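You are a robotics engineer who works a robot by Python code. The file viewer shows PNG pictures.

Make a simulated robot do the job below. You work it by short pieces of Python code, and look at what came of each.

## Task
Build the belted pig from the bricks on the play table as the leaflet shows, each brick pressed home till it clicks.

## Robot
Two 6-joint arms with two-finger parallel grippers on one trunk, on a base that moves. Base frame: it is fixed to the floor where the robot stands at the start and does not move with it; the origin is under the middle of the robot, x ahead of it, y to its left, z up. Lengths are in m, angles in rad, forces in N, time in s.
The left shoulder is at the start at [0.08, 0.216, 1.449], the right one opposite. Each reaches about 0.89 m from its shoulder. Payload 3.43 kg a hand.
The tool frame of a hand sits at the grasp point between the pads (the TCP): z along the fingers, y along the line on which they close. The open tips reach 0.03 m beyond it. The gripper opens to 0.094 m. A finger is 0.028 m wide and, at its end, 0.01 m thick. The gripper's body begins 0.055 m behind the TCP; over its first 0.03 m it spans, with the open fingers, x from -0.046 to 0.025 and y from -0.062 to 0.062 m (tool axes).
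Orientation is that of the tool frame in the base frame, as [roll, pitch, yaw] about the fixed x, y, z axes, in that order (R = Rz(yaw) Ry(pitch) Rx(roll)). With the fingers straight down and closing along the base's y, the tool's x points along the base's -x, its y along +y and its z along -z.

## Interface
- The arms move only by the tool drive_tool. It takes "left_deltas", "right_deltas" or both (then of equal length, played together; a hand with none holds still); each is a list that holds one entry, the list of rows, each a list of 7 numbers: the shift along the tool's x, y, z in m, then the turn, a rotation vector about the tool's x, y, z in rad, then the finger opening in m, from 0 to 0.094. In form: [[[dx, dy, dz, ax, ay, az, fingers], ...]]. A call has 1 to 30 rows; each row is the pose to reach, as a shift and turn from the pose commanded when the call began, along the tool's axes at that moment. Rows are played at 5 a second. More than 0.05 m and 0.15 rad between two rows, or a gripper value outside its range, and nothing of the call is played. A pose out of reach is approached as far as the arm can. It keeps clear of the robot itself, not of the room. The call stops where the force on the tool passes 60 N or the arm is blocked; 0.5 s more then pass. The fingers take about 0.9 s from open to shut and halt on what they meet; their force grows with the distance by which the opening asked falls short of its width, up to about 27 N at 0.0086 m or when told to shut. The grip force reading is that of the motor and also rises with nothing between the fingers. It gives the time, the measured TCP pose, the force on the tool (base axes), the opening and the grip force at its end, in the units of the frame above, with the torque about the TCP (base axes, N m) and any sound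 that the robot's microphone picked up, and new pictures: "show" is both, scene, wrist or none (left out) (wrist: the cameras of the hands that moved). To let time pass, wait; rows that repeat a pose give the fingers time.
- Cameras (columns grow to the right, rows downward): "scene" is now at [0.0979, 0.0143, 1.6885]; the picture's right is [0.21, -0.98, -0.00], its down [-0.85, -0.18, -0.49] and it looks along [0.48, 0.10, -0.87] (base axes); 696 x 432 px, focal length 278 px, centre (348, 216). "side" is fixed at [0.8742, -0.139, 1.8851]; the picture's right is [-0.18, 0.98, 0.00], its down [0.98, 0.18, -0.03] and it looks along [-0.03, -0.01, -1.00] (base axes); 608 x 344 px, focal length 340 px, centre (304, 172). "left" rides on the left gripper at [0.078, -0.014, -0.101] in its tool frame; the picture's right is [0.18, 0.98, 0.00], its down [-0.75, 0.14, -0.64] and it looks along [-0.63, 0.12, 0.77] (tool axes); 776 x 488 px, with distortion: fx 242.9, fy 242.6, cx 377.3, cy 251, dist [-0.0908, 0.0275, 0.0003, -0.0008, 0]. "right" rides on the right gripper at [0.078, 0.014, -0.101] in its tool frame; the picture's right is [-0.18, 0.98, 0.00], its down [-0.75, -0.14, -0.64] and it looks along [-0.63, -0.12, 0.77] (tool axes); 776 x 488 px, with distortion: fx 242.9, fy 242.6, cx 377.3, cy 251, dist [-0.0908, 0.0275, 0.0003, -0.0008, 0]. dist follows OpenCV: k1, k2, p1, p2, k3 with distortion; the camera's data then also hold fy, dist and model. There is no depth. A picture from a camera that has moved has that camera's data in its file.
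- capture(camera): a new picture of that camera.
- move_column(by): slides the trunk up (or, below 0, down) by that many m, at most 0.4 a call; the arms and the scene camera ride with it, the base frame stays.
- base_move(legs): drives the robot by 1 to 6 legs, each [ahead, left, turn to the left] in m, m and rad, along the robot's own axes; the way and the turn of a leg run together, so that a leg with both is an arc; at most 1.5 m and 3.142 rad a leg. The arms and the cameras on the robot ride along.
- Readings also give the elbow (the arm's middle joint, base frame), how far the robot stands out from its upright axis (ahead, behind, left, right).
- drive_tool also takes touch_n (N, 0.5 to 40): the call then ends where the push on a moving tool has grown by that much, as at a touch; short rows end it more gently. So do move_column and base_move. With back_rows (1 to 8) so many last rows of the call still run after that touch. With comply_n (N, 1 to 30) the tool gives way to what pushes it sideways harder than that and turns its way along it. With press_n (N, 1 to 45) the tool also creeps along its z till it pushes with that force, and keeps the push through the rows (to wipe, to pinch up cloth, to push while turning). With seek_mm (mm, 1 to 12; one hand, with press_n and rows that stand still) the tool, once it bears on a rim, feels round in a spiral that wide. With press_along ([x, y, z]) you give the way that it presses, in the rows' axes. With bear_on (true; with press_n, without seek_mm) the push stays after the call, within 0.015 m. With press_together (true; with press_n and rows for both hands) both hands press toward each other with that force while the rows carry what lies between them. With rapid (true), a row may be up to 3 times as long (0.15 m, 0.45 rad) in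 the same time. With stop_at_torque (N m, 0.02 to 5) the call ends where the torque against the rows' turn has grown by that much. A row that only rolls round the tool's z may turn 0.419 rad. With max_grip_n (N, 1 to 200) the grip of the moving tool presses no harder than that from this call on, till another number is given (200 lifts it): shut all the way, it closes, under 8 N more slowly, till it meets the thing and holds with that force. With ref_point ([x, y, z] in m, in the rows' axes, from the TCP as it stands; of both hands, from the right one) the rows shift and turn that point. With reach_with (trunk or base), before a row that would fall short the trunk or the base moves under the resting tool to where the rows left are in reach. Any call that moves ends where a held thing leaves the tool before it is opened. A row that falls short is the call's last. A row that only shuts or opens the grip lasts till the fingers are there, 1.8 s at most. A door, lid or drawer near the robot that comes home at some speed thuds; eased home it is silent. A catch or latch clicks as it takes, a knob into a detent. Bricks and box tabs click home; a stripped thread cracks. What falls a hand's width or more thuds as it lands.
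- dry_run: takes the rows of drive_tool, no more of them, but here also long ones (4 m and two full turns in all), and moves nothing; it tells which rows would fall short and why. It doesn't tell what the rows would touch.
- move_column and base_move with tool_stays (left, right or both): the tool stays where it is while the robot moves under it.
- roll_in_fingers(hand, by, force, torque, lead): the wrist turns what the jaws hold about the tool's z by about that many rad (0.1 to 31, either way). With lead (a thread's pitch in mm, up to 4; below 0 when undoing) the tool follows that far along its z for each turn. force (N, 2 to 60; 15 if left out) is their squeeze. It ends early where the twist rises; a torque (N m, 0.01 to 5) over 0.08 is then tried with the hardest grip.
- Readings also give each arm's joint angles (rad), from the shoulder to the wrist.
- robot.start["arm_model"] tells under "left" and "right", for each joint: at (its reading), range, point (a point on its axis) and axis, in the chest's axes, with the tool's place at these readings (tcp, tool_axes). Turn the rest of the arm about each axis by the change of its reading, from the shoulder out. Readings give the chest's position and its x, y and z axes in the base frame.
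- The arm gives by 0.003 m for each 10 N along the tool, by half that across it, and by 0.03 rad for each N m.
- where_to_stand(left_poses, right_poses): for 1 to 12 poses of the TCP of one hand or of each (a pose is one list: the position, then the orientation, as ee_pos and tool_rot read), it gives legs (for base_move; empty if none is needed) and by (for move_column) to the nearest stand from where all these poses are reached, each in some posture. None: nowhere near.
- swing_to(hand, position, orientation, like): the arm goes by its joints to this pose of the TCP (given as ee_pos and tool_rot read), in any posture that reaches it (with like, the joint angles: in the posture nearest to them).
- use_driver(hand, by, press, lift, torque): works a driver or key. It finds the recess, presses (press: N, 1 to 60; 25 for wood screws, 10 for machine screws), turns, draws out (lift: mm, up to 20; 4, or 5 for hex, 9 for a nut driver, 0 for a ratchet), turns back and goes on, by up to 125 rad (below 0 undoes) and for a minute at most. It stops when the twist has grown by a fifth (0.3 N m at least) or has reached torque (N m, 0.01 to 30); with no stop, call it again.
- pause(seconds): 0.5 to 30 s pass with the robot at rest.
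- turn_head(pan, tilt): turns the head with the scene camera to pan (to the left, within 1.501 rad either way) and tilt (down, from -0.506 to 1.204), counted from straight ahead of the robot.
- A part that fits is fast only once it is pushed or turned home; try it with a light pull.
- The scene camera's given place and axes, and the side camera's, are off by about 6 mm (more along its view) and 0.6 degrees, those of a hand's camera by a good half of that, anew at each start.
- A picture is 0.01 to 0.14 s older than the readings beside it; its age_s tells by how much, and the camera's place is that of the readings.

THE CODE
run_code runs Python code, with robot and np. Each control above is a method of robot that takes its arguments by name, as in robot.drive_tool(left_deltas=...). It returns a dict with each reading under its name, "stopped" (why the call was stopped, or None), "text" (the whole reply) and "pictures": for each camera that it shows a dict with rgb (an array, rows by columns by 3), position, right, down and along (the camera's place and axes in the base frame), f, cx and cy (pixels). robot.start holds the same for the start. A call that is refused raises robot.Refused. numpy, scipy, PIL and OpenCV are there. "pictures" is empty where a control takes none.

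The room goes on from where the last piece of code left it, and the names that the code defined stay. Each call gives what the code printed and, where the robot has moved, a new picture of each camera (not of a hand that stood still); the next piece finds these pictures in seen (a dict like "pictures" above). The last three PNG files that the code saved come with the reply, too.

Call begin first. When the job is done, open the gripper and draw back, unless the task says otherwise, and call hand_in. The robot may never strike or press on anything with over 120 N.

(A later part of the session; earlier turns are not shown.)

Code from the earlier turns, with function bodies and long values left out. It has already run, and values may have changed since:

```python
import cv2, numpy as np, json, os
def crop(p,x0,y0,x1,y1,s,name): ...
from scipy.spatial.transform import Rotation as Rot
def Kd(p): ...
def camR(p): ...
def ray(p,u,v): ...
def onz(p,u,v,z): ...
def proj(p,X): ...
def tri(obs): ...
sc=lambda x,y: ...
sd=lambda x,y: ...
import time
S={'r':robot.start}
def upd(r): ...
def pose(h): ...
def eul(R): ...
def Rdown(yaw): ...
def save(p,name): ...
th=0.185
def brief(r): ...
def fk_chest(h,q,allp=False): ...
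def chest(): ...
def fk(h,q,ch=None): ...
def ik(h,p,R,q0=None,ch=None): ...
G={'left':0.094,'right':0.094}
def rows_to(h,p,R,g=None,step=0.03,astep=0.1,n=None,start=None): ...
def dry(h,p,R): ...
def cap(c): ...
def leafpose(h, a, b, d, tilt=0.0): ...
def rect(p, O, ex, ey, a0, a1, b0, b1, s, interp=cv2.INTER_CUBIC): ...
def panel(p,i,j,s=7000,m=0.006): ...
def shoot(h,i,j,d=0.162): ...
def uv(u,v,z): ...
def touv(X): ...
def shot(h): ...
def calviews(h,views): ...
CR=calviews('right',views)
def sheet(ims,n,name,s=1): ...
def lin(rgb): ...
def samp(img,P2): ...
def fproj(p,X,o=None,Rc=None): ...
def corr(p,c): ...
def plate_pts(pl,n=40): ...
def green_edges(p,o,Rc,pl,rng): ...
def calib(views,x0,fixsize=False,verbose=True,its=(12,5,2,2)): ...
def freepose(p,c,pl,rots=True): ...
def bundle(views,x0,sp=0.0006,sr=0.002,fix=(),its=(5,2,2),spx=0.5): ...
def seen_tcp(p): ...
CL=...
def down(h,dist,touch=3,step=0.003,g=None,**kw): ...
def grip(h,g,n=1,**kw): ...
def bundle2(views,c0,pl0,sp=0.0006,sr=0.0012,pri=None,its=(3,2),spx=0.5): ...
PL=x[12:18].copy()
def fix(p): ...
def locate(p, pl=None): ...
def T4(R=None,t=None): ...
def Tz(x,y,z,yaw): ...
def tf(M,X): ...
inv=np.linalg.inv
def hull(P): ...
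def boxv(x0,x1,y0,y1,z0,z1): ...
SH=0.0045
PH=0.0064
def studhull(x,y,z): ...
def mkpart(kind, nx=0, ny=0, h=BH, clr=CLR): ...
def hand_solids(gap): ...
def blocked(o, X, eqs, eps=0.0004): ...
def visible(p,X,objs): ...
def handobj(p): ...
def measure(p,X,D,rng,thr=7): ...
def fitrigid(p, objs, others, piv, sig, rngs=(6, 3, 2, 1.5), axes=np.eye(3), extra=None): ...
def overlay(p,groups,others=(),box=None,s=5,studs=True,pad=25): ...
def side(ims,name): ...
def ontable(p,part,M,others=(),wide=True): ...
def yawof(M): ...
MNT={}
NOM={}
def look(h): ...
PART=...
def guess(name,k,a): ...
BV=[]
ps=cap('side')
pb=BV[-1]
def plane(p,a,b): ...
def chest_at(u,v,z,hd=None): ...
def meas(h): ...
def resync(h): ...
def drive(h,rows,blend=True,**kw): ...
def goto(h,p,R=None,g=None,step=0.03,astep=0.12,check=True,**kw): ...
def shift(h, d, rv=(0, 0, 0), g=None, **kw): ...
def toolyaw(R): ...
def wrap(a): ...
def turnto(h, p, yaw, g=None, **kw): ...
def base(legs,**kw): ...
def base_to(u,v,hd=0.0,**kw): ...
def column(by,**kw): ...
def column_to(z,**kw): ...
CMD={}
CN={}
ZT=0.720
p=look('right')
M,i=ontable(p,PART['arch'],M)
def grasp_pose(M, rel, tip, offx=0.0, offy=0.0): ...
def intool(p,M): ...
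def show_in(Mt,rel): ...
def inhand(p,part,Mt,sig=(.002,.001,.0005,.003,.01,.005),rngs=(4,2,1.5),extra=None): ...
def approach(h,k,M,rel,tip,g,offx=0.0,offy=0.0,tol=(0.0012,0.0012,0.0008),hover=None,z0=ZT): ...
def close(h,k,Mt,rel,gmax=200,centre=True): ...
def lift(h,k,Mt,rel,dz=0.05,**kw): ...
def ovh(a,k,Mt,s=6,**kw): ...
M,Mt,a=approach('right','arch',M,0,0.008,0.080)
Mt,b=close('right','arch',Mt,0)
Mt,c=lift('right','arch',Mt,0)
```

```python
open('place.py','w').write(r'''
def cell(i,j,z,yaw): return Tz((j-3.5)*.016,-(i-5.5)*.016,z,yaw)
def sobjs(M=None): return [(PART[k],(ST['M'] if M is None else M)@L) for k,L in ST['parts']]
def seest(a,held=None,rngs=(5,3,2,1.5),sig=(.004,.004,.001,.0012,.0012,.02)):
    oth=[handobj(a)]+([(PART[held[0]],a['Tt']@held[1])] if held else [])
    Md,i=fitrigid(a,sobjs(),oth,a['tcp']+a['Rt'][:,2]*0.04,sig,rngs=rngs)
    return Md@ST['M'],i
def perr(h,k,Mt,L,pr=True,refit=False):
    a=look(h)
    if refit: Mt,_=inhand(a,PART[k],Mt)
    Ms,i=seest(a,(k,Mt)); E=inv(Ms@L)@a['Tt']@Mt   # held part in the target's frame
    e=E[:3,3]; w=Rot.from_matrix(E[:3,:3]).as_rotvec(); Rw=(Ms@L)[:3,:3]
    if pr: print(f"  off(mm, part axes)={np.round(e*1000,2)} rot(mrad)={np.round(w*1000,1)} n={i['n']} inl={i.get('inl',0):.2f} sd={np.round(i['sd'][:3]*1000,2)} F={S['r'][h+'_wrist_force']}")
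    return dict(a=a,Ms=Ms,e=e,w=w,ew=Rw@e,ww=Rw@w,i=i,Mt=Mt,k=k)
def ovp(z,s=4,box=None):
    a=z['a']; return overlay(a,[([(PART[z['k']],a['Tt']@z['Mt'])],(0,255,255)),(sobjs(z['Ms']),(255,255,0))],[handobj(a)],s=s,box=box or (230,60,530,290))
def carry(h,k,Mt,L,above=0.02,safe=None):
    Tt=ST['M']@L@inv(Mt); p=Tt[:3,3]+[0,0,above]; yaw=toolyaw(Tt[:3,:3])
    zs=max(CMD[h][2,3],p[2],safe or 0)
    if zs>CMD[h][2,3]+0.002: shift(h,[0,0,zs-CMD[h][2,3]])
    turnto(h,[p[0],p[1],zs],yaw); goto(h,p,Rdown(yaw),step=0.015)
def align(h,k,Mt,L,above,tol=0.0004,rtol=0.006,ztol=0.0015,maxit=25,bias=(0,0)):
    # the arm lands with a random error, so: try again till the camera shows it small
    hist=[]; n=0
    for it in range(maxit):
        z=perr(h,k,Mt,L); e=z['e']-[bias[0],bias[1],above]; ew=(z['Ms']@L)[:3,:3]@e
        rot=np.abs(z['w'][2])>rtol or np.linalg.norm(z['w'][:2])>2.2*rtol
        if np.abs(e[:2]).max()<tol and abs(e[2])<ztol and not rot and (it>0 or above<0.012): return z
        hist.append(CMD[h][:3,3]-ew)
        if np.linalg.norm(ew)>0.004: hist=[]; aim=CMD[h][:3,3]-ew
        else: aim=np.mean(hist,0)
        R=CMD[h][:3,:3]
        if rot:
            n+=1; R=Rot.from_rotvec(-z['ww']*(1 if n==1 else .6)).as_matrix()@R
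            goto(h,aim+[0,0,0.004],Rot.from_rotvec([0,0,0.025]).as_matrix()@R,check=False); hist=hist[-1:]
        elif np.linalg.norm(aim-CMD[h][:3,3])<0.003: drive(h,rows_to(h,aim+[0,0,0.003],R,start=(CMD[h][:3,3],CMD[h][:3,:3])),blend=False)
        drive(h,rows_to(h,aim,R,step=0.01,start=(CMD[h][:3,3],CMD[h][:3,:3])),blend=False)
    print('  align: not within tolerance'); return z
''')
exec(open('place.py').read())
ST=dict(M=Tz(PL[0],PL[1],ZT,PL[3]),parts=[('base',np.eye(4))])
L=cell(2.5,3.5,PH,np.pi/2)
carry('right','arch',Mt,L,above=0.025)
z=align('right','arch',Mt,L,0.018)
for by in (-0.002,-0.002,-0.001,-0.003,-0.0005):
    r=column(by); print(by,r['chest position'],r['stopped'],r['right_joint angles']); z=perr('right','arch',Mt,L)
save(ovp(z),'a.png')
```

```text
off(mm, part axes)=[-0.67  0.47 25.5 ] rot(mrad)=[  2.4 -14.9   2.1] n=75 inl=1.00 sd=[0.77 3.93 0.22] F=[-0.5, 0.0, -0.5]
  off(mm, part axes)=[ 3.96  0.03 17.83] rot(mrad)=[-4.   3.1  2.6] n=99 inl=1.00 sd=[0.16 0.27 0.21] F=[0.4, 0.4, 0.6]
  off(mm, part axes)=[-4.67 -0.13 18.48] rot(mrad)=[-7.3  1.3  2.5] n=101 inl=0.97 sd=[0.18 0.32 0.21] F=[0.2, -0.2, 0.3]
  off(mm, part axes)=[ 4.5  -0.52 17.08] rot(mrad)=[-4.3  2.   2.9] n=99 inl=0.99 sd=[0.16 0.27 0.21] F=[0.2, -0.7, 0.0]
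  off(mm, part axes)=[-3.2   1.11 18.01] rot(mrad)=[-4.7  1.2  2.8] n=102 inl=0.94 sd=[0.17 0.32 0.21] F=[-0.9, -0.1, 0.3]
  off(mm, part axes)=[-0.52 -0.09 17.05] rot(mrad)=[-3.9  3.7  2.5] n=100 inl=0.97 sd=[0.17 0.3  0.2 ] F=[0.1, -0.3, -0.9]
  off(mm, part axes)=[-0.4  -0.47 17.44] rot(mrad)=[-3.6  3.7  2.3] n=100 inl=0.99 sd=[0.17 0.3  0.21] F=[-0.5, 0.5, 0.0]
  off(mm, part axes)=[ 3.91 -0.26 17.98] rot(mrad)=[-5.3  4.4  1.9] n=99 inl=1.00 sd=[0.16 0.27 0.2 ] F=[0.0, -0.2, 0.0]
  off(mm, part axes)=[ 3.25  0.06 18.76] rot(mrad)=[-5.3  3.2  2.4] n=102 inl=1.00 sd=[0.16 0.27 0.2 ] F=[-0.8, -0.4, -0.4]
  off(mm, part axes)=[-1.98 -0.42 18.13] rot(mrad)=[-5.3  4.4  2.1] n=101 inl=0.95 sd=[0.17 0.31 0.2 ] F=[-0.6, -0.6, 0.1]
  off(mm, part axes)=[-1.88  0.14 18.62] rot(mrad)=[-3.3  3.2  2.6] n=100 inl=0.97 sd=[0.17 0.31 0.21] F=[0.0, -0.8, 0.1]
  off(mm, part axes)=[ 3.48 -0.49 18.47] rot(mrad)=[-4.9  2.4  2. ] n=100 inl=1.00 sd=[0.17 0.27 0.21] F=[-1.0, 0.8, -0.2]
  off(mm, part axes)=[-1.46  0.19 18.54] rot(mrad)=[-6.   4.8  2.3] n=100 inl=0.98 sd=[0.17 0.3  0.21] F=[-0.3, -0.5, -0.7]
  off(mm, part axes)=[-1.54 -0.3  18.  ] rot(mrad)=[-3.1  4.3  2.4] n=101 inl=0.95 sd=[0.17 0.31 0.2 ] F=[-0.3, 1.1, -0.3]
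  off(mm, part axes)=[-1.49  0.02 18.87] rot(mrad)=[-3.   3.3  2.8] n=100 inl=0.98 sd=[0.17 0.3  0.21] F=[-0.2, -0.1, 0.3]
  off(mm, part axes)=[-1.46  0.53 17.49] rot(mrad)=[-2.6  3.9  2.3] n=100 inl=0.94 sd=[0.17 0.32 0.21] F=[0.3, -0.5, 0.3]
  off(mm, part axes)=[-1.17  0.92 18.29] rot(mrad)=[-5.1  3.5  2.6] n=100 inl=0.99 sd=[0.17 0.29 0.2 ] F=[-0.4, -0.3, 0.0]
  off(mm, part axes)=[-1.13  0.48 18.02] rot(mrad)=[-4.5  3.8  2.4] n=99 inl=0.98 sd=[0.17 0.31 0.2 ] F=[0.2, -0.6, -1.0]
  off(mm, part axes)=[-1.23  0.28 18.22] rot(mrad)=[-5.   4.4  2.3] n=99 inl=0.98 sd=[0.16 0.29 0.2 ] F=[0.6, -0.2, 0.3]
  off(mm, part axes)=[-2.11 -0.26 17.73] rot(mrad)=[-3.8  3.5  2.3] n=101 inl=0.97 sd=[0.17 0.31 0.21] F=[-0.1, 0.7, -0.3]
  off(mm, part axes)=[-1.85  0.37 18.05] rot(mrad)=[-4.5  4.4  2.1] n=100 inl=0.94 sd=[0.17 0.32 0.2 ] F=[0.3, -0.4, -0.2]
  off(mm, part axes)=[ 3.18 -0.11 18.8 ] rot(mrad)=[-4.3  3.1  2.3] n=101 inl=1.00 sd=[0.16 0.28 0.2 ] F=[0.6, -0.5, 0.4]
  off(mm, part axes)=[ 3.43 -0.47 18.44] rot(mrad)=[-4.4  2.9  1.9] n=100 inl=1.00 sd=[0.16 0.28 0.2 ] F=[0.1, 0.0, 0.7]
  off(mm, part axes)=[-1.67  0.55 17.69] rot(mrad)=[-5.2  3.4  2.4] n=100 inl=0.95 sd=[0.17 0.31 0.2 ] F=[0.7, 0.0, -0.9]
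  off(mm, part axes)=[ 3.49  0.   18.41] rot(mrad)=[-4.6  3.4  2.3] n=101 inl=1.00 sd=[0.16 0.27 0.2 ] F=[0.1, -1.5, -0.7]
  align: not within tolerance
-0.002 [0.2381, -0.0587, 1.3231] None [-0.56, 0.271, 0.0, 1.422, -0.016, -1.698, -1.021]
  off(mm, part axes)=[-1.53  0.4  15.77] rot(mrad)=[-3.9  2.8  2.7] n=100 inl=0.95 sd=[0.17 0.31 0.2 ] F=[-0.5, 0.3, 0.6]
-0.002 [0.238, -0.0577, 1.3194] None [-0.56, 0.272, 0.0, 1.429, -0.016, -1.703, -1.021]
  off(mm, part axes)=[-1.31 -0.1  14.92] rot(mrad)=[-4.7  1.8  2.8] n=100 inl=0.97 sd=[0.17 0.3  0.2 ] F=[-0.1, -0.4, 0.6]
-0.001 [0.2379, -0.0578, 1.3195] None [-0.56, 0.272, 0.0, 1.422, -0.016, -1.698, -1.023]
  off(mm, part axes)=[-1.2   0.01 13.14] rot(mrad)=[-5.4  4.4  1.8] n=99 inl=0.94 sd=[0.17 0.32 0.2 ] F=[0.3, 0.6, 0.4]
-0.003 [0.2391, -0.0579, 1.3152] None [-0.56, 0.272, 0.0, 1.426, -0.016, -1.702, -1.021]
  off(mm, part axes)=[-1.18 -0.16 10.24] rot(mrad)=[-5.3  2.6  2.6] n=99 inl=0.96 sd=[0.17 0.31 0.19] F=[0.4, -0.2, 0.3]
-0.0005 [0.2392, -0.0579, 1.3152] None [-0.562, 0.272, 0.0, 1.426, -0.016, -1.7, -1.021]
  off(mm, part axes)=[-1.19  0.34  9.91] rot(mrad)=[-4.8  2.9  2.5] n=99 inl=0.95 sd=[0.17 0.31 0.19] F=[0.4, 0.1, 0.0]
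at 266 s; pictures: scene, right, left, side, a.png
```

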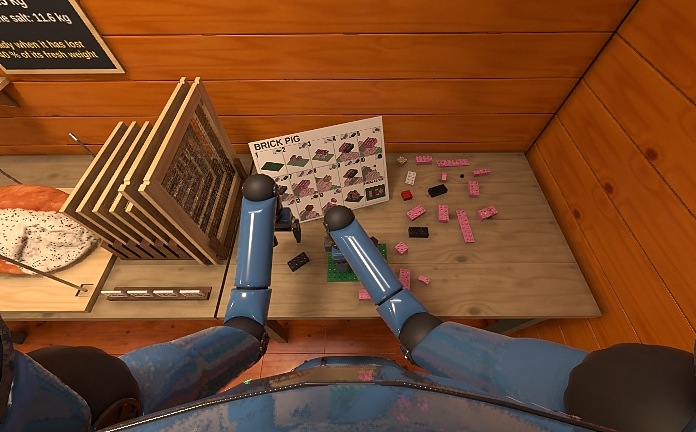

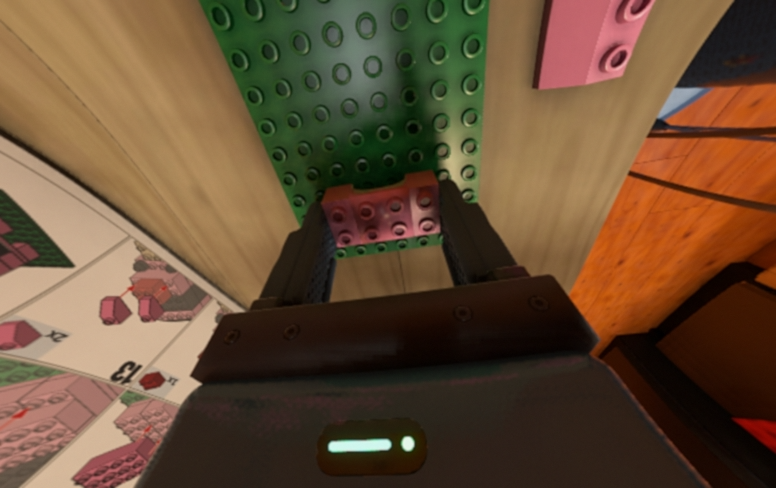

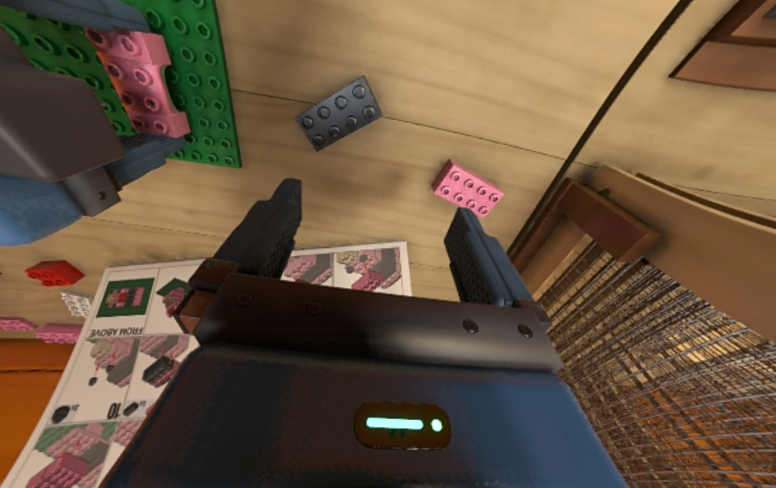

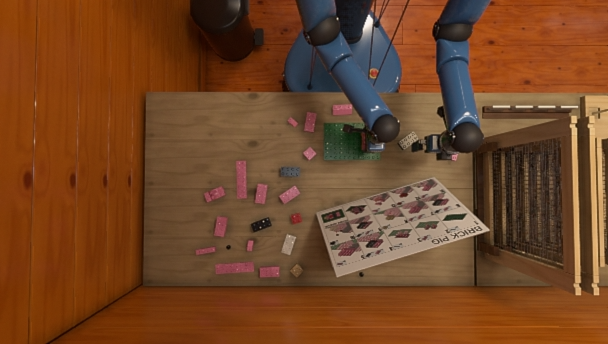

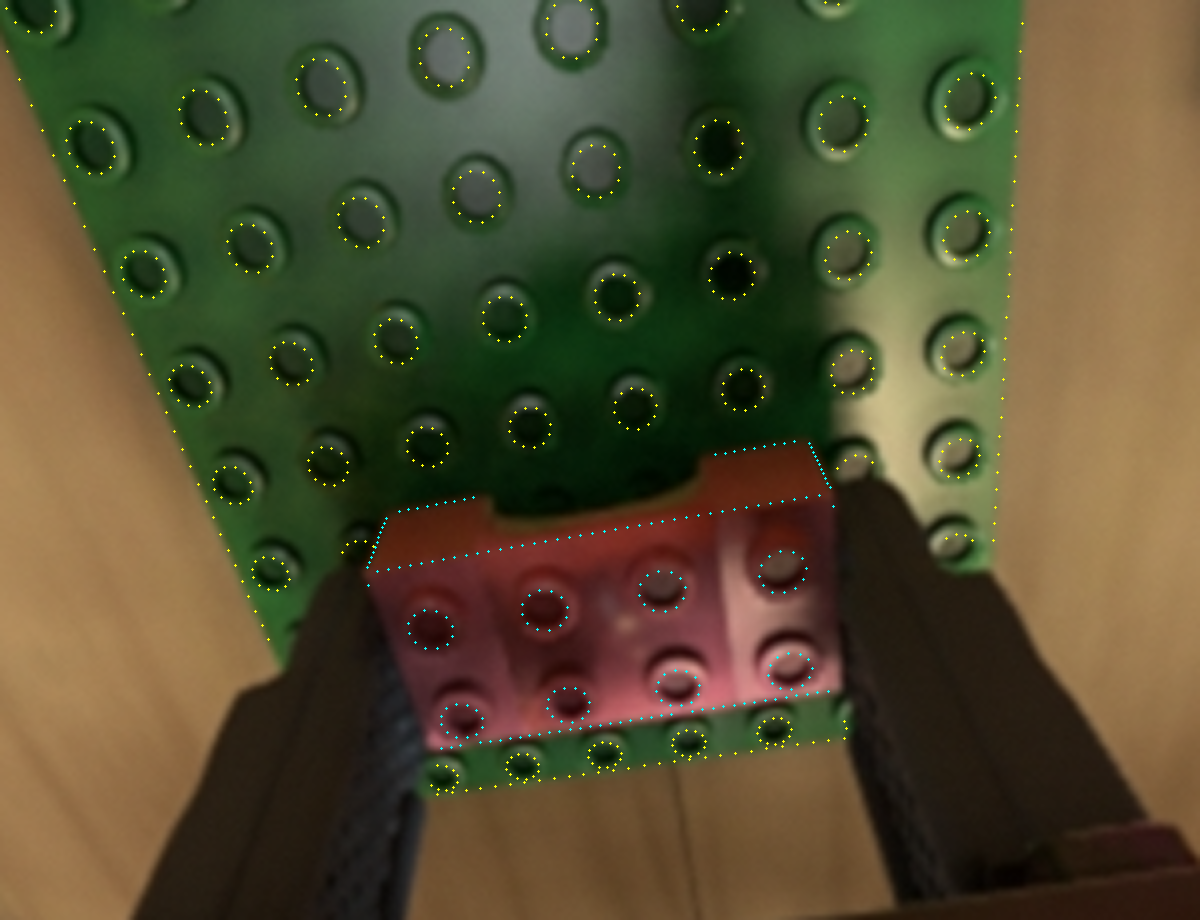

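```python
def ringpts(studs,r,hh,n=10):
    an=(np.arange(n)+.5)*2*np.pi/n
    X=np.vstack([st+np.c_[r*np.cos(an),r*np.sin(an),np.full(n,hh)] for st in studs]); D=np.tile(np.c_[-np.sin(an),np.cos(an),np.zeros(n)],(len(studs),1)); return X,D
def refix(p):
    p=dict(p); h=p['hand']; Tt=T4(camR(p),p['position'])@inv(NOM[h]); Tc=Tt@MNT[h]
    p.update(tcp=Tt[:3,3],Rt=Tt[:3,:3],Tt=Tt,position=Tc[:3,3],right=Tc[:3,0],down=Tc[:3,1],along=Tc[:3,2],gap=0.094); return p
B0=PART['base']
res={}
for r,hh in ((0.0030,0.0045),(0.0030,0.0040),(0.0028,0.0042),(0.0032,0.0042)):
    Bs=dict(B0); Bs['X'],Bs['D']=ringpts(B0['studs'],r,hh); out=[]
    for p in CR+CL:
        p=refix(p)
        if abs(p['Rt'][2,2])<0.99: continue
        M1,i=fitrigid(p,[(B0,ST['M'])],[handobj(p)],ST['M'][:3,3],(.004,.004,.001,.0012,.0012,.02))
        M2,j=fitrigid(p,[(Bs,M1@ST['M'])],[handobj(p)],ST['M'][:3,3],(.004,.004,.00001,.00001,.00001,.02),rngs=(1.5,1.2,1.2))
        out.append(np.r_[p['Rt'].T@j['d'][:3]*1000,j['d'][5]*1000,j['inl'],j['n'],np.mean(j['r'])])
    out=np.array(out); print(r,hh,'mean',out.mean(0),'sd',out.std(0))
```

```text
0.003 0.0045 mean [  0.0382  -0.0797   0.0002  -0.7562   0.7583 869.2917   0.2858] sd [ 0.1253  0.112   0.0005  1.4925  0.0926 34.5549  0.1516]
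0.003 0.004 mean [ -0.0557  -0.0649  -0.0004  -0.8797   0.7344 869.0833   0.2314] sd [ 0.1395  0.1498  0.0006  1.4726  0.0814 35.8561  0.1495]
0.0028 0.0042 mean [ -0.0559   0.0062  -0.0011  -0.1119   0.8498 864.2917   0.1147] sd [ 0.1508  0.1767  0.0007  1.2917  0.0931 34.4933  0.0949]
0.0032 0.0042 mean [  0.0471  -0.1597   0.0005  -0.6573   0.5937 856.7083   0.2387] sd [ 0.3092  0.2651  0.0011  1.8313  0.0537 37.5527  0.2362]
at 266 s; pictures: none, as the robot has not moved
```

```python
open('vis2.py','w').write(r'''
def addrings(pt):
    pt['RX'],pt['RD']=ringpts(pt['studs'],0.00285,SH+1e-4,n=8 if len(pt['studs'])>50 else 10); return pt
def visible2(p,X,objs,others,m=0.001):
    v=visible(p,X,objs); o=np.array(p['position'])
    for part,M in others:
        Mi=inv(M); v&=~blocked(tf(Mi,o),tf(Mi,X),[e-np.array([0,0,0,m]) for e in part['sol']+part.get('ssol',[])])
    return v
def grads(p):
    if 'gx' not in p:
        f=p['rgb'].astype('f4'); m=f.mean(2,keepdims=True); f=np.concatenate([m,(f-m)*1.4],2); f=cv2.GaussianBlur(f,(0,0),0.6)
        p['gx']=cv2.Sobel(f,cv2.CV_32F,1,0,ksize=1)/2;p['gy']=cv2.Sobel(f,cv2.CV_32F,0,1,ksize=1)/2
    return p['gx'],p['gy']
def escore(p,X,D):
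    gx,gy=grads(p); a=fproj(p,X); t=fproj(p,X+D*1e-4)-a; t/=np.maximum(np.linalg.norm(t,axis=-1,keepdims=True),1e-9)
    a=a.astype('f4'); sh=a.shape[:-1]; A=a.reshape(-1,sh[-1],2)
    Gx=cv2.remap(gx,A[...,0],A[...,1],cv2.INTER_LINEAR).reshape(*sh,4);Gy=cv2.remap(gy,A[...,0],A[...,1],cv2.INTER_LINEAR).reshape(*sh,4)
    gn=np.linalg.norm(-Gx*t[...,1:2]+Gy*t[...,0:1],axis=-1); gt=np.linalg.norm(Gx*t[...,0:1]+Gy*t[...,1:2],axis=-1)
    return (np.sqrt(gn)-0.7*np.sqrt(gt)).mean(-1)
def fitrigid(p,objs,others,piv,sig,rngs=(2,1.5,1.2),axes=np.eye(3),extra=None,grid=None,ringw=0.5):
    sig=np.array(sig,float); d=np.zeros(6)
    def Mv(d):
        R=Rot.from_rotvec(axes@d[3:]).as_matrix(); return T4(R,piv+axes@d[:3]-R@piv)
    X0=np.vstack([tf(M,np.vstack([pt['X'],pt['RX']])) for pt,M in objs]); D0=np.vstack([np.vstack([pt['D'],pt['RD']])@M[:3,:3].T for pt,M in objs])
    ring=np.concatenate([np.r_[np.zeros(len(pt['X']),bool),np.ones(len(pt['RX']),bool)] for pt,M in objs])
    keep=np.ones(len(X0),bool) if extra is None else extra(X0,D0)
    a=fproj(p,X0); Xc=(X0-p['position'])@camR(p); keep&=(Xc[:,2]>0.03)&(a[:,0]>0)&(a[:,0]<776)&(a[:,1]>0)&(a[:,1]<488)
    X0=X0[keep];D0=D0[keep];ring=ring[keep]
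    if grid is not None and len(X0):
        v=visible2(p,X0,objs,others,0.002); best=(-9,d)
        if v.sum()>4:
            g=np.arange(-grid[0],grid[0]+1e-9,0.0007); sh=np.array([[x,y,0] for x in g for y in g])
            for ya in grid[1]:
                Mr=Mv(np.r_[0,0,0,0,0,ya]); s=escore(p,tf(Mr,X0[v])[None]+(sh@axes.T)[:,None,:],(D0[v]@Mr[:3,:3].T)[None]); k=np.argmax(s)
                if s[k]>best[0]: best=(s[k],np.r_[sh[k],0,0,ya])
            d=best[1]
    for rng in rngs:
        Md=Mv(d); X=tf(Md,X0); v=visible2(p,X,[(pt,Md@M) for pt,M in objs],others)
        if rng>2.1: v&=~ring
        if v.sum()<4: return np.eye(4),dict(n=0,rms=9,d=d,sd=sig,inl=0)
        ok,q,n,w=measure(p,X[v],D0[v]@Md[:3,:3].T,rng); Xs=X0[v][ok];q=q[ok];n=n[ok];w=(w*np.where(ring[v],ringw,1))[ok]
        if len(Xs)<4: return np.eye(4),dict(n=0,rms=9,d=d,sd=sig,inl=0)
        sc=max(0.4,rng/5)
        def res(d): return ((fproj(p,tf(Mv(d),Xs))-q)*n).sum(1)
        for it in range(5):
            r=res(d); J=np.array([(res(d+1e-6*np.eye(6)[i])-r)/1e-6 for i in range(6)]).T
            W=w/(1+(r/sc)**2)
            H=J.T@(J*W[:,None])+np.diag(1/sig**2); d=d-np.linalg.solve(H,J.T@(W*r)+d/sig**2)
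    r=res(d)
    return Mv(d),dict(n=len(r),nv=int(v.sum()),inl=float(np.mean(np.abs(r)<.7)),rms=float(np.median(np.abs(r))),d=d,sd=np.sqrt(np.diag(inv(H))),q=q,r=r)
def ontable(p,part,M,others=(),wide=True):
    Md,i=fitrigid(p,[(part,M)],[handobj(p)]+list(others),M[:3,3],[.02,.02,.0006,1e-4,1e-4,.3],grid=(0.0084,np.arange(-.16,.161,.04)) if wide else (0.0028,[0]),rngs=(3,2,1.5,1.2))
    return Md@M,i
def seest(a,held=None,sig=(.004,.004,.001,.0012,.0012,.02),grid=(0.0035,[0])):
    oth=[handobj(a)]+([(PART[held[0]],a['Tt']@held[1])] if held else [])
    Md,i=fitrigid(a,sobjs(),oth,a['tcp']+a['Rt'][:,2]*0.04,sig,rngs=(3,2,1.5,1.2),grid=grid)
    return Md@ST['M'],i
def inhand(p,part,Mt,sig=(.002,.001,.0005,.003,.01,.005),rngs=(3,2,1.5,1.2),extra=None,grid=None):
    M0=p['Tt']@Mt; hs=[(dict(sol=[e+np.array([0,0,0,0.0008]) for e in hand_solids(p['gap']+0.001)]),p['Tt'])]
    Md,i=fitrigid(p,[(part,M0)],hs,M0[:3,3],sig,rngs=rngs,axes=p['Rt'],extra=extra,grid=grid)
    return intool(p,Md@M0),i
''')
exec(open('vis2.py').read())
for k in PART: addrings(PART[k])
for a_ in (b,c,z['a']):
    M_,i=inhand(a_,PART['arch'],Mt); print(show_in(M_,0),i['n'],i['inl'],i['sd']*1000)
Mt,_=inhand(c,PART['arch'],Mt)
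t0=time.time()
z=align('right','arch',Mt,L,0.008,tol=0.0003); print(time.time()-t0)
save(ovp(z),'a.png')
```

```text
in tool: xyz=[ 0.58 -0.04 38.25] rot(mrad)=[ -0.1 -20.    2. ] 189 0.8994708994708994 [0.2352 0.1307 0.3169 2.8742 7.157  3.6465]
in tool: xyz=[ 0.61 -0.13 38.41] rot(mrad)=[  0.1 -16.9   2.1] 189 0.8677248677248677 [0.2134 0.1259 0.3119 2.8684 7.2838 3.6617]
in tool: xyz=[ 0.9  -0.08 37.79] rot(mrad)=[ -0.2 -13.5   2.2] 177 0.8813559322033898 [0.2013 0.1217 0.2931 2.8465 7.4223 3.4279]
  off(mm, part axes)=[-1.11  0.31  9.86] rot(mrad)=[-4.8 -1.8  1.3] n=458 inl=0.90 sd=[0.1  0.08 0.14] F=[0.4, 0.1, 0.0]
  off(mm, part axes)=[ 0.16 -0.23  8.24] rot(mrad)=[-4.6 -1.4  1.5] n=449 inl=0.88 sd=[0.1  0.08 0.14] F=[-0.5, 0.1, -0.4]
4.689238548278809
at 267 s; pictures: scene, side, a.png
```

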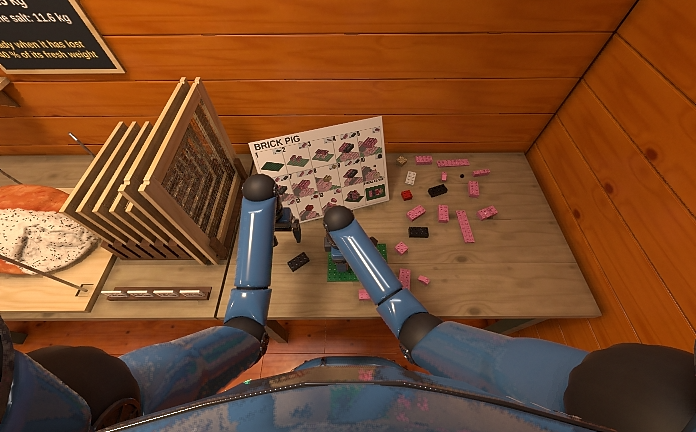

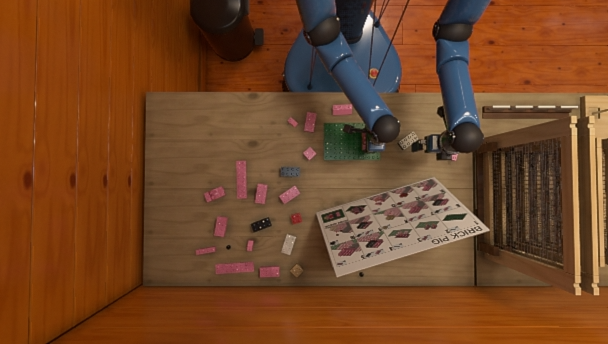

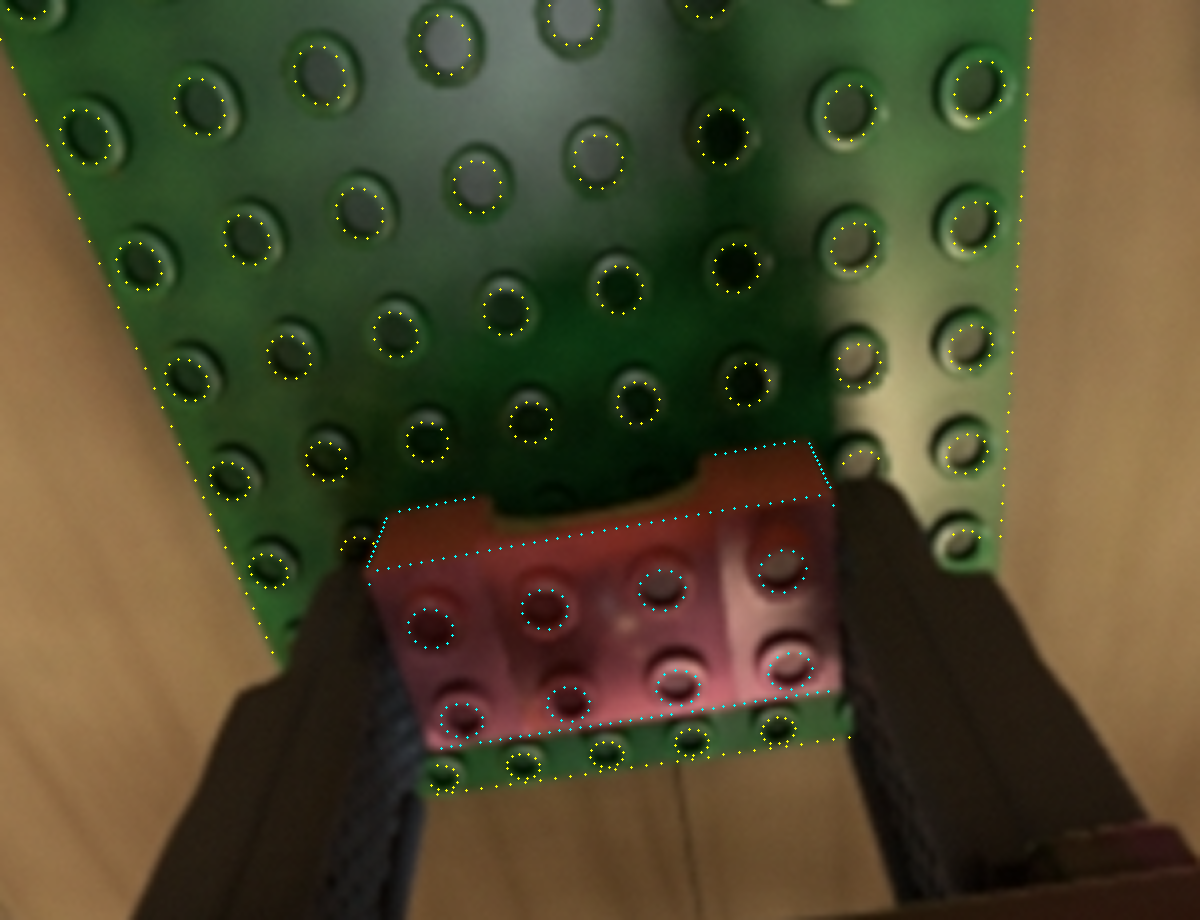

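```python
def close(h,k,Mt,rel,gmax=200,centre=True,**kw):
    r=grip(h,0.0,max_grip_n=gmax); r=upd(robot.pause(seconds=0.5)); a=look(h)
    Mt=Mt.copy()
    if centre:
        w=Rot.from_matrix(Mt[:3,:3]@Rdown(rel)).as_rotvec(); Mt[1,3]=0; Mt[:3,:3]=Rot.from_rotvec([0,w[1],0]).as_matrix()@Rdown(rel).T
    Mt,i=inhand(a,PART[k],Mt,**kw); print(' gap',r[h+'_finger_gap'],'grip',r[h+'_grasp_force'],'F',r[h+'_wrist_force'],show_in(Mt,rel),i['n'],round(i['inl'],2))
    return Mt,a
inhand.__defaults__=((.002,.001,.0004,.002,.002,.004),(3,2,1.5,1.2),None,None)
Mt[:3,:3]=Rot.from_rotvec([0,-0.0039,0]).as_matrix()@Rdown(0).T
Mt,i=inhand(c,PART['arch'],Mt); print(show_in(Mt,0))
z=align('right','arch',Mt,L,0.007,tol=0.0003,rtol=0.004)
for n in range(9):
    r=column(-0.001,touch_n=8); r2=upd(robot.pause(seconds=0.5)); print(r['stopped'],r2['right_mean force'],r2['right_moment'],[ (k,r[k]) for k in r if k not in robot.start]); z=perr('right','arch',Mt,L)
    if r2['right_mean force'][2]>5: break
```

```text
in tool: xyz=[ 0.76 -0.13 38.43] rot(mrad)=[ 0.  -4.3  0.6]
  off(mm, part axes)=[ 0.01 -0.23  8.21] rot(mrad)=[-4.6 11.2  2.9] n=448 inl=0.89 sd=[0.1  0.09 0.14] F=[-0.5, 0.1, -0.4]
  off(mm, part axes)=[0.12 0.26 7.14] rot(mrad)=[3.3 1.5 3. ] n=443 inl=0.88 sd=[0.1  0.09 0.14] F=[-0.3, -0.2, 0.2]
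None [0.43, -0.2, -0.51] [-0.04, 0.04, -0.02] []
  off(mm, part axes)=[ 0.17 -0.04  6.39] rot(mrad)=[1.9 1.4 2.9] n=439 inl=0.90 sd=[0.1  0.09 0.14] F=[-0.4, 0.2, -0.3]
None [-0.18, -0.26, -0.05] [-0.01, -0.01, 0.0] []
  off(mm, part axes)=[0.21 0.74 4.96] rot(mrad)=[4.9 2.1 3.3] n=435 inl=0.89 sd=[0.1  0.09 0.14] F=[0.4, -1.2, 0.1]
None [0.01, -0.16, 0.26] [0.01, 0.02, -0.01] []
  off(mm, part axes)=[0.29 0.27 4.22] rot(mrad)=[4.8 1.7 3.3] n=438 inl=0.89 sd=[0.1  0.08 0.14] F=[-0.7, 0.4, -0.9]
None [0.18, 0.11, 1.06] [0.01, -0.03, 0.02] []
  off(mm, part axes)=[ 0.01 -0.11  3.29] rot(mrad)=[2.4 2.  0.9] n=439 inl=0.90 sd=[0.1  0.08 0.13] F=[-0.1, -0.3, 0.8]
None [-0.52, -0.3, 3.34] [-0.02, -0.01, 0.03] []
  off(mm, part axes)=[ 0.01 -0.12  3.22] rot(mrad)=[1.9 2.3 0.9] n=440 inl=0.90 sd=[0.09 0.08 0.13] F=[0.1, -1.1, 2.9]
None [-0.41, -0.51, 5.53] [-0.06, -0.02, -0.02] []
  off(mm, part axes)=[ 0.02 -0.11  2.96] rot(mrad)=[2.1 2.6 1. ] n=440 inl=0.90 sd=[0.1  0.08 0.13] F=[-0.8, -1.3, 5.2]
at 276 s; pictures: scene, right, left, side
```

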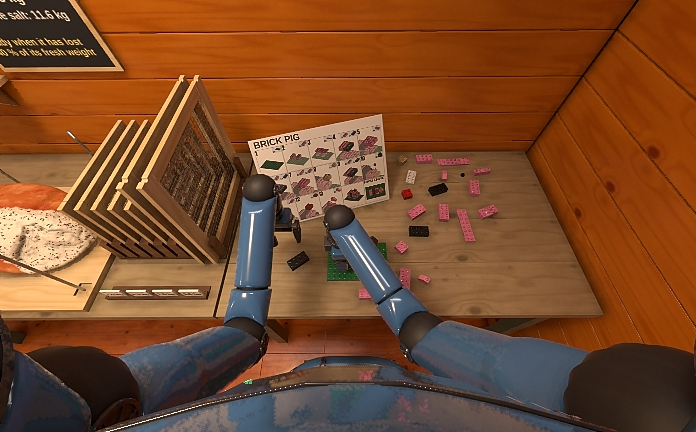

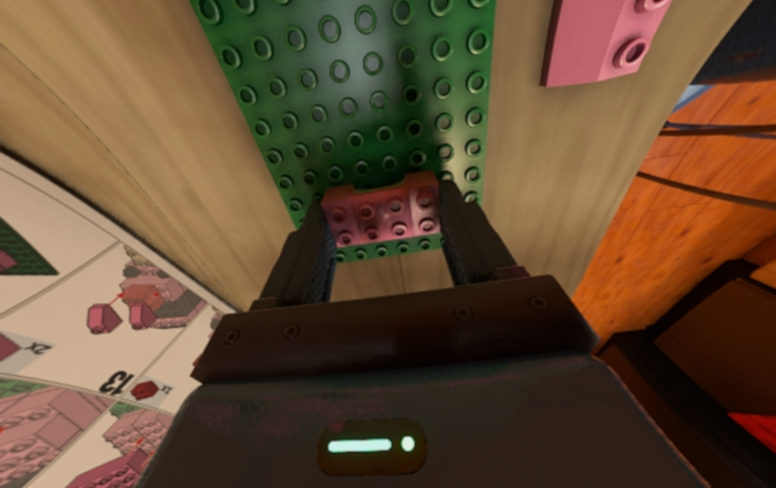

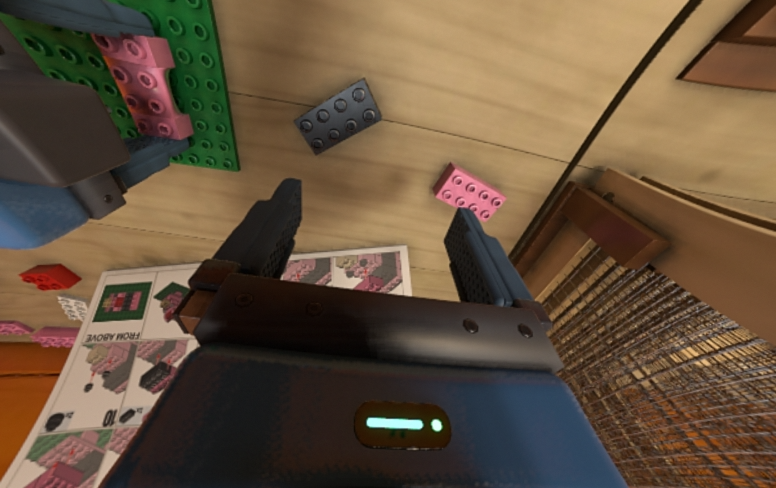

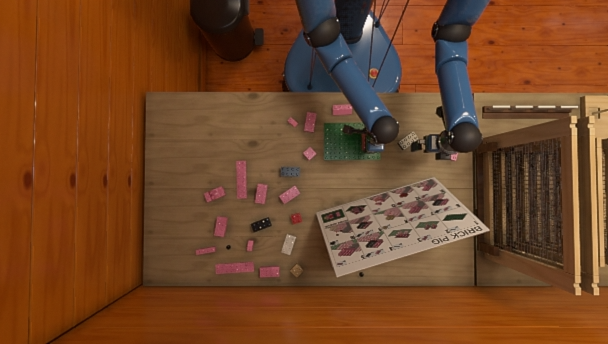

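```python
def extra(r): return [(k,r[k]) for k in r if k not in robot.start and 'mean' not in k]
for n in range(9):
    r=column(-0.0015); r2=upd(robot.pause(seconds=0.5)); print(r['stopped'],r2['right_mean force'],r2['right_moment'],extra(r),extra(r2)); z=perr('right','arch',Mt,L,refit=True); print('   ',show_in(z['Mt'],0))
    if r2['right_mean force'][2]>30 or extra(r) or extra(r2): break
print(r['text'])
```

```text
None [-0.84, -1.24, 7.3] [-0.09, 0.0, 0.0] [] []
  off(mm, part axes)=[-0.03 -0.04  3.19] rot(mrad)=[ 1.9  2.6 -0.4] n=438 inl=0.90 sd=[0.1  0.08 0.14] F=[-0.7, -0.7, 7.8]
    in tool: xyz=[ 0.83 -0.04 38.  ] rot(mrad)=[-0.1 -4.5  1.8]
None [-0.7, -0.99, 7.87] [-0.07, 0.05, -0.02] [] []
  off(mm, part axes)=[-0.05 -0.01  1.67] rot(mrad)=[ 3.9  3.2 -0.1] n=442 inl=0.89 sd=[0.09 0.08 0.13] F=[-0.9, -1.5, 7.1]
    in tool: xyz=[ 0.83 -0.02 38.01] rot(mrad)=[-0.1 -4.5  1.9]
None [-0.69, -1.22, 8.4] [-0.07, 0.03, 0.01] [] []
  off(mm, part axes)=[ 0.01 -0.06  0.62] rot(mrad)=[3.2 2.2 0. ] n=437 inl=0.88 sd=[0.1  0.08 0.14] F=[-1.0, -0.7, 8.0]
    in tool: xyz=[ 0.78 -0.05 38.06] rot(mrad)=[-0.  -4.5  1.6]
None [-1.84, -2.42, 11.91] [-0.01, -0.03, 0.0] [('heard', 'click')] []
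  off(mm, part axes)=[ 0.06 -0.04  0.33] rot(mrad)=[-2.7  1.1  0.1] n=436 inl=0.89 sd=[0.1  0.08 0.13] F=[-1.6, -1.9, 10.7]
    in tool: xyz=[ 0.76 -0.04 38.06] rot(mrad)=[-0.  -4.5  1.4]
clock: 279.7
left_ee_pos: [0.6879, 0.229, 0.8407]
left_tool_rot: [3.138, -0.001, -2.956]
left_wrist_force: [0.9, 0.2, -0.1]
left_moment: [0.01, -0.01, 0.0]
left_finger_gap: 0.0941
left_grasp_force: 0.0
left_joint angles: [-0.035, 0.206, 0.0, 1.766, -0.002, -1.976, 0.035]
left_elbow: [0.3855, 0.1843, 0.9555]
right_ee_pos: [0.6896, 0.0487, 0.7661]
right_tool_rot: [-3.141, -0.004, -1.379]
right_wrist_force: [-2.7, -1.6, 12.2]
right_moment: [-0.04, -0.06, 0.01]
right_finger_gap: 0.0627
right_grasp_force: 27.4
right_joint angles: [-0.559, 0.276, 0.0, 1.429, -0.005, -1.707, -1.023]
right_elbow: [0.4542, -0.1687, 0.9635]
trunk travel left (down, up): [-0.634, 0.206]
robot x, y, heading: [0.2406, -0.057, 0.185]
stands out: [0.542, 0.407, 0.364, 0.37]
chest position: [0.2366, -0.0587, 1.3024]
chest axes: [[0.9834, 0.1814, 0.001], [-0.1814, 0.9834, 0.0002], [-0.0009, -0.0004, 1.0]]
head pan, tilt: [-0.002, 1.0]
heard: click
at 280 s; pictures: scene, right, left, side
```

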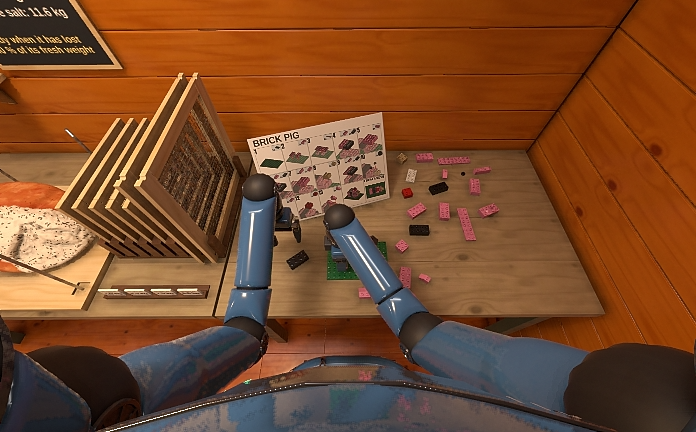

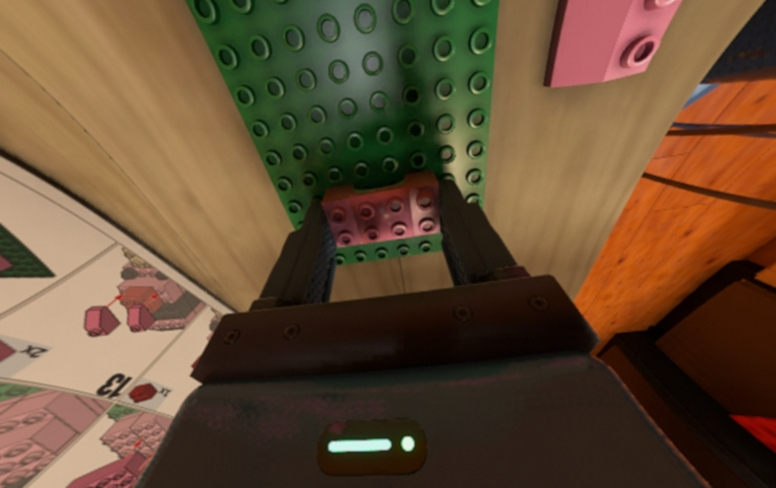

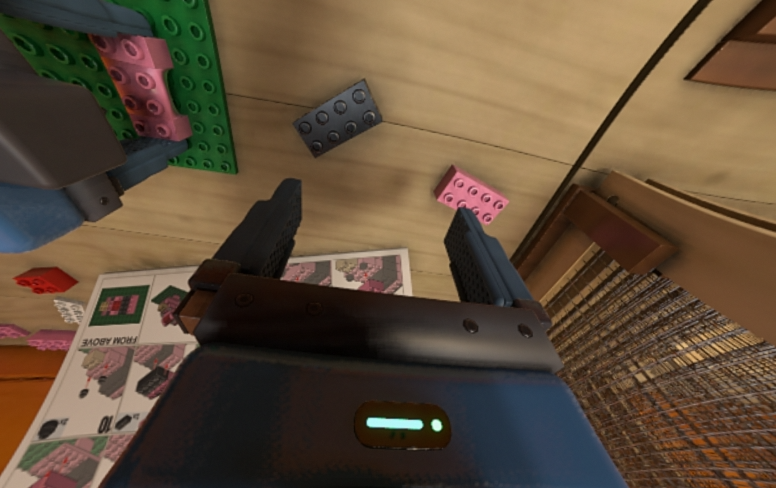

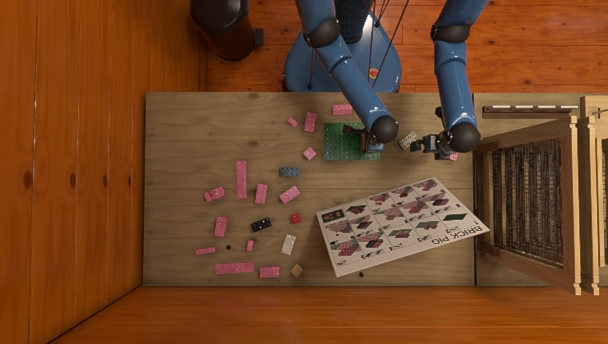

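```python
open('press.py','w').write(r'''
def force(h):
    r=upd(robot.pause(seconds=0.5))
    if 'heard' in r: print('   heard (pause):',r['heard'])
    return np.array(r[h+'_mean force'])
def col(h,by):
    r=column(by); hd=r.get('heard'); F=force(h)
    if hd: print('   heard:',hd)
    if r['stopped']: print('   stopped',r['stopped'])
    return F,hd
def unload(h,to=1.5):
    F=force(h)
    for n in range(6):
        if F[2]<to+1: break
        F,_=col(h,max(0.0006,(F[2]-to)*0.00030))
    return F
def release(h,g,dz=0.03):
    F=unload(h); print('  unloaded',F); grip(h,g); r=shift(h,[0,0,dz],step=0.01)
def checkpart(h,k,L,add=False,s=4,box=None):
    a=look(h); Ms,i=seest(a); M0=Ms@L
    Md,j=fitrigid(a,[(PART[k],M0)],[handobj(a)]+[(dict(sol=[e+np.array([0,0,0,0.001]) for e in pt['sol']+pt['ssol']]),M) for pt,M in sobjs(Ms)],M0[:3,3],[.002,.002,.002,.01,.01,.02],rngs=(4,3,2,1.5,1.2))
    E=inv(M0)@Md@M0; print('  placed off(mm)',np.round(E[:3,3]*1000,2),'rot',np.round(Rot.from_matrix(E[:3,:3]).as_rotvec()*1000,1),j['n'],round(j['inl'],2),'sd',np.round(j['sd'][:3]*1000,2),'| plate moved',np.round((Ms[:3,3]-ST['M'][:3,3])*1000,1),round((yawof(Ms)-yawof(ST['M']))*1000,1),i['n'],round(i['inl'],2))
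    im=overlay(a,[([(PART[k],M0)],(0,255,255)),(sobjs(Ms),(255,255,0))],[handobj(a)],s=s,box=box or (230,60,530,290))
    if add: ST['parts'].append((k,L))
    return im,Ms
''')
exec(open('press.py').read())
for n in range(2):
    F,hd=col('right',-0.0012); print(F); z=perr('right','arch',Mt,L,refit=True)
release('right',0.080)
im,Ms=checkpart('right','arch',L,add=True); save(im,'a.png')
```

```text
[-2.5  -2.81 14.04]
  off(mm, part axes)=[ 0.03 -0.05  0.31] rot(mrad)=[-3.5  1.1 -0. ] n=440 inl=0.88 sd=[0.1  0.08 0.13] F=[-2.3, -3.3, 14.5]
[-2.89 -1.6  16.11]
  off(mm, part axes)=[ 0.03 -0.06  0.24] rot(mrad)=[-3.8 -0.9  0.1] n=441 inl=0.89 sd=[0.1  0.08 0.13] F=[-2.1, -0.5, 16.0]
  unloaded [0.15 0.78 1.46]
  placed off(mm) [-0.05 -0.17  0.35] rot [-1.2 -7.   1.2] 226 0.88 sd [0.15 0.25 0.41] | plate moved [ 0.9 -0.6 -0.3] 5.3 559 0.87
at 290 s; pictures: scene, right, left, side, a.png
```

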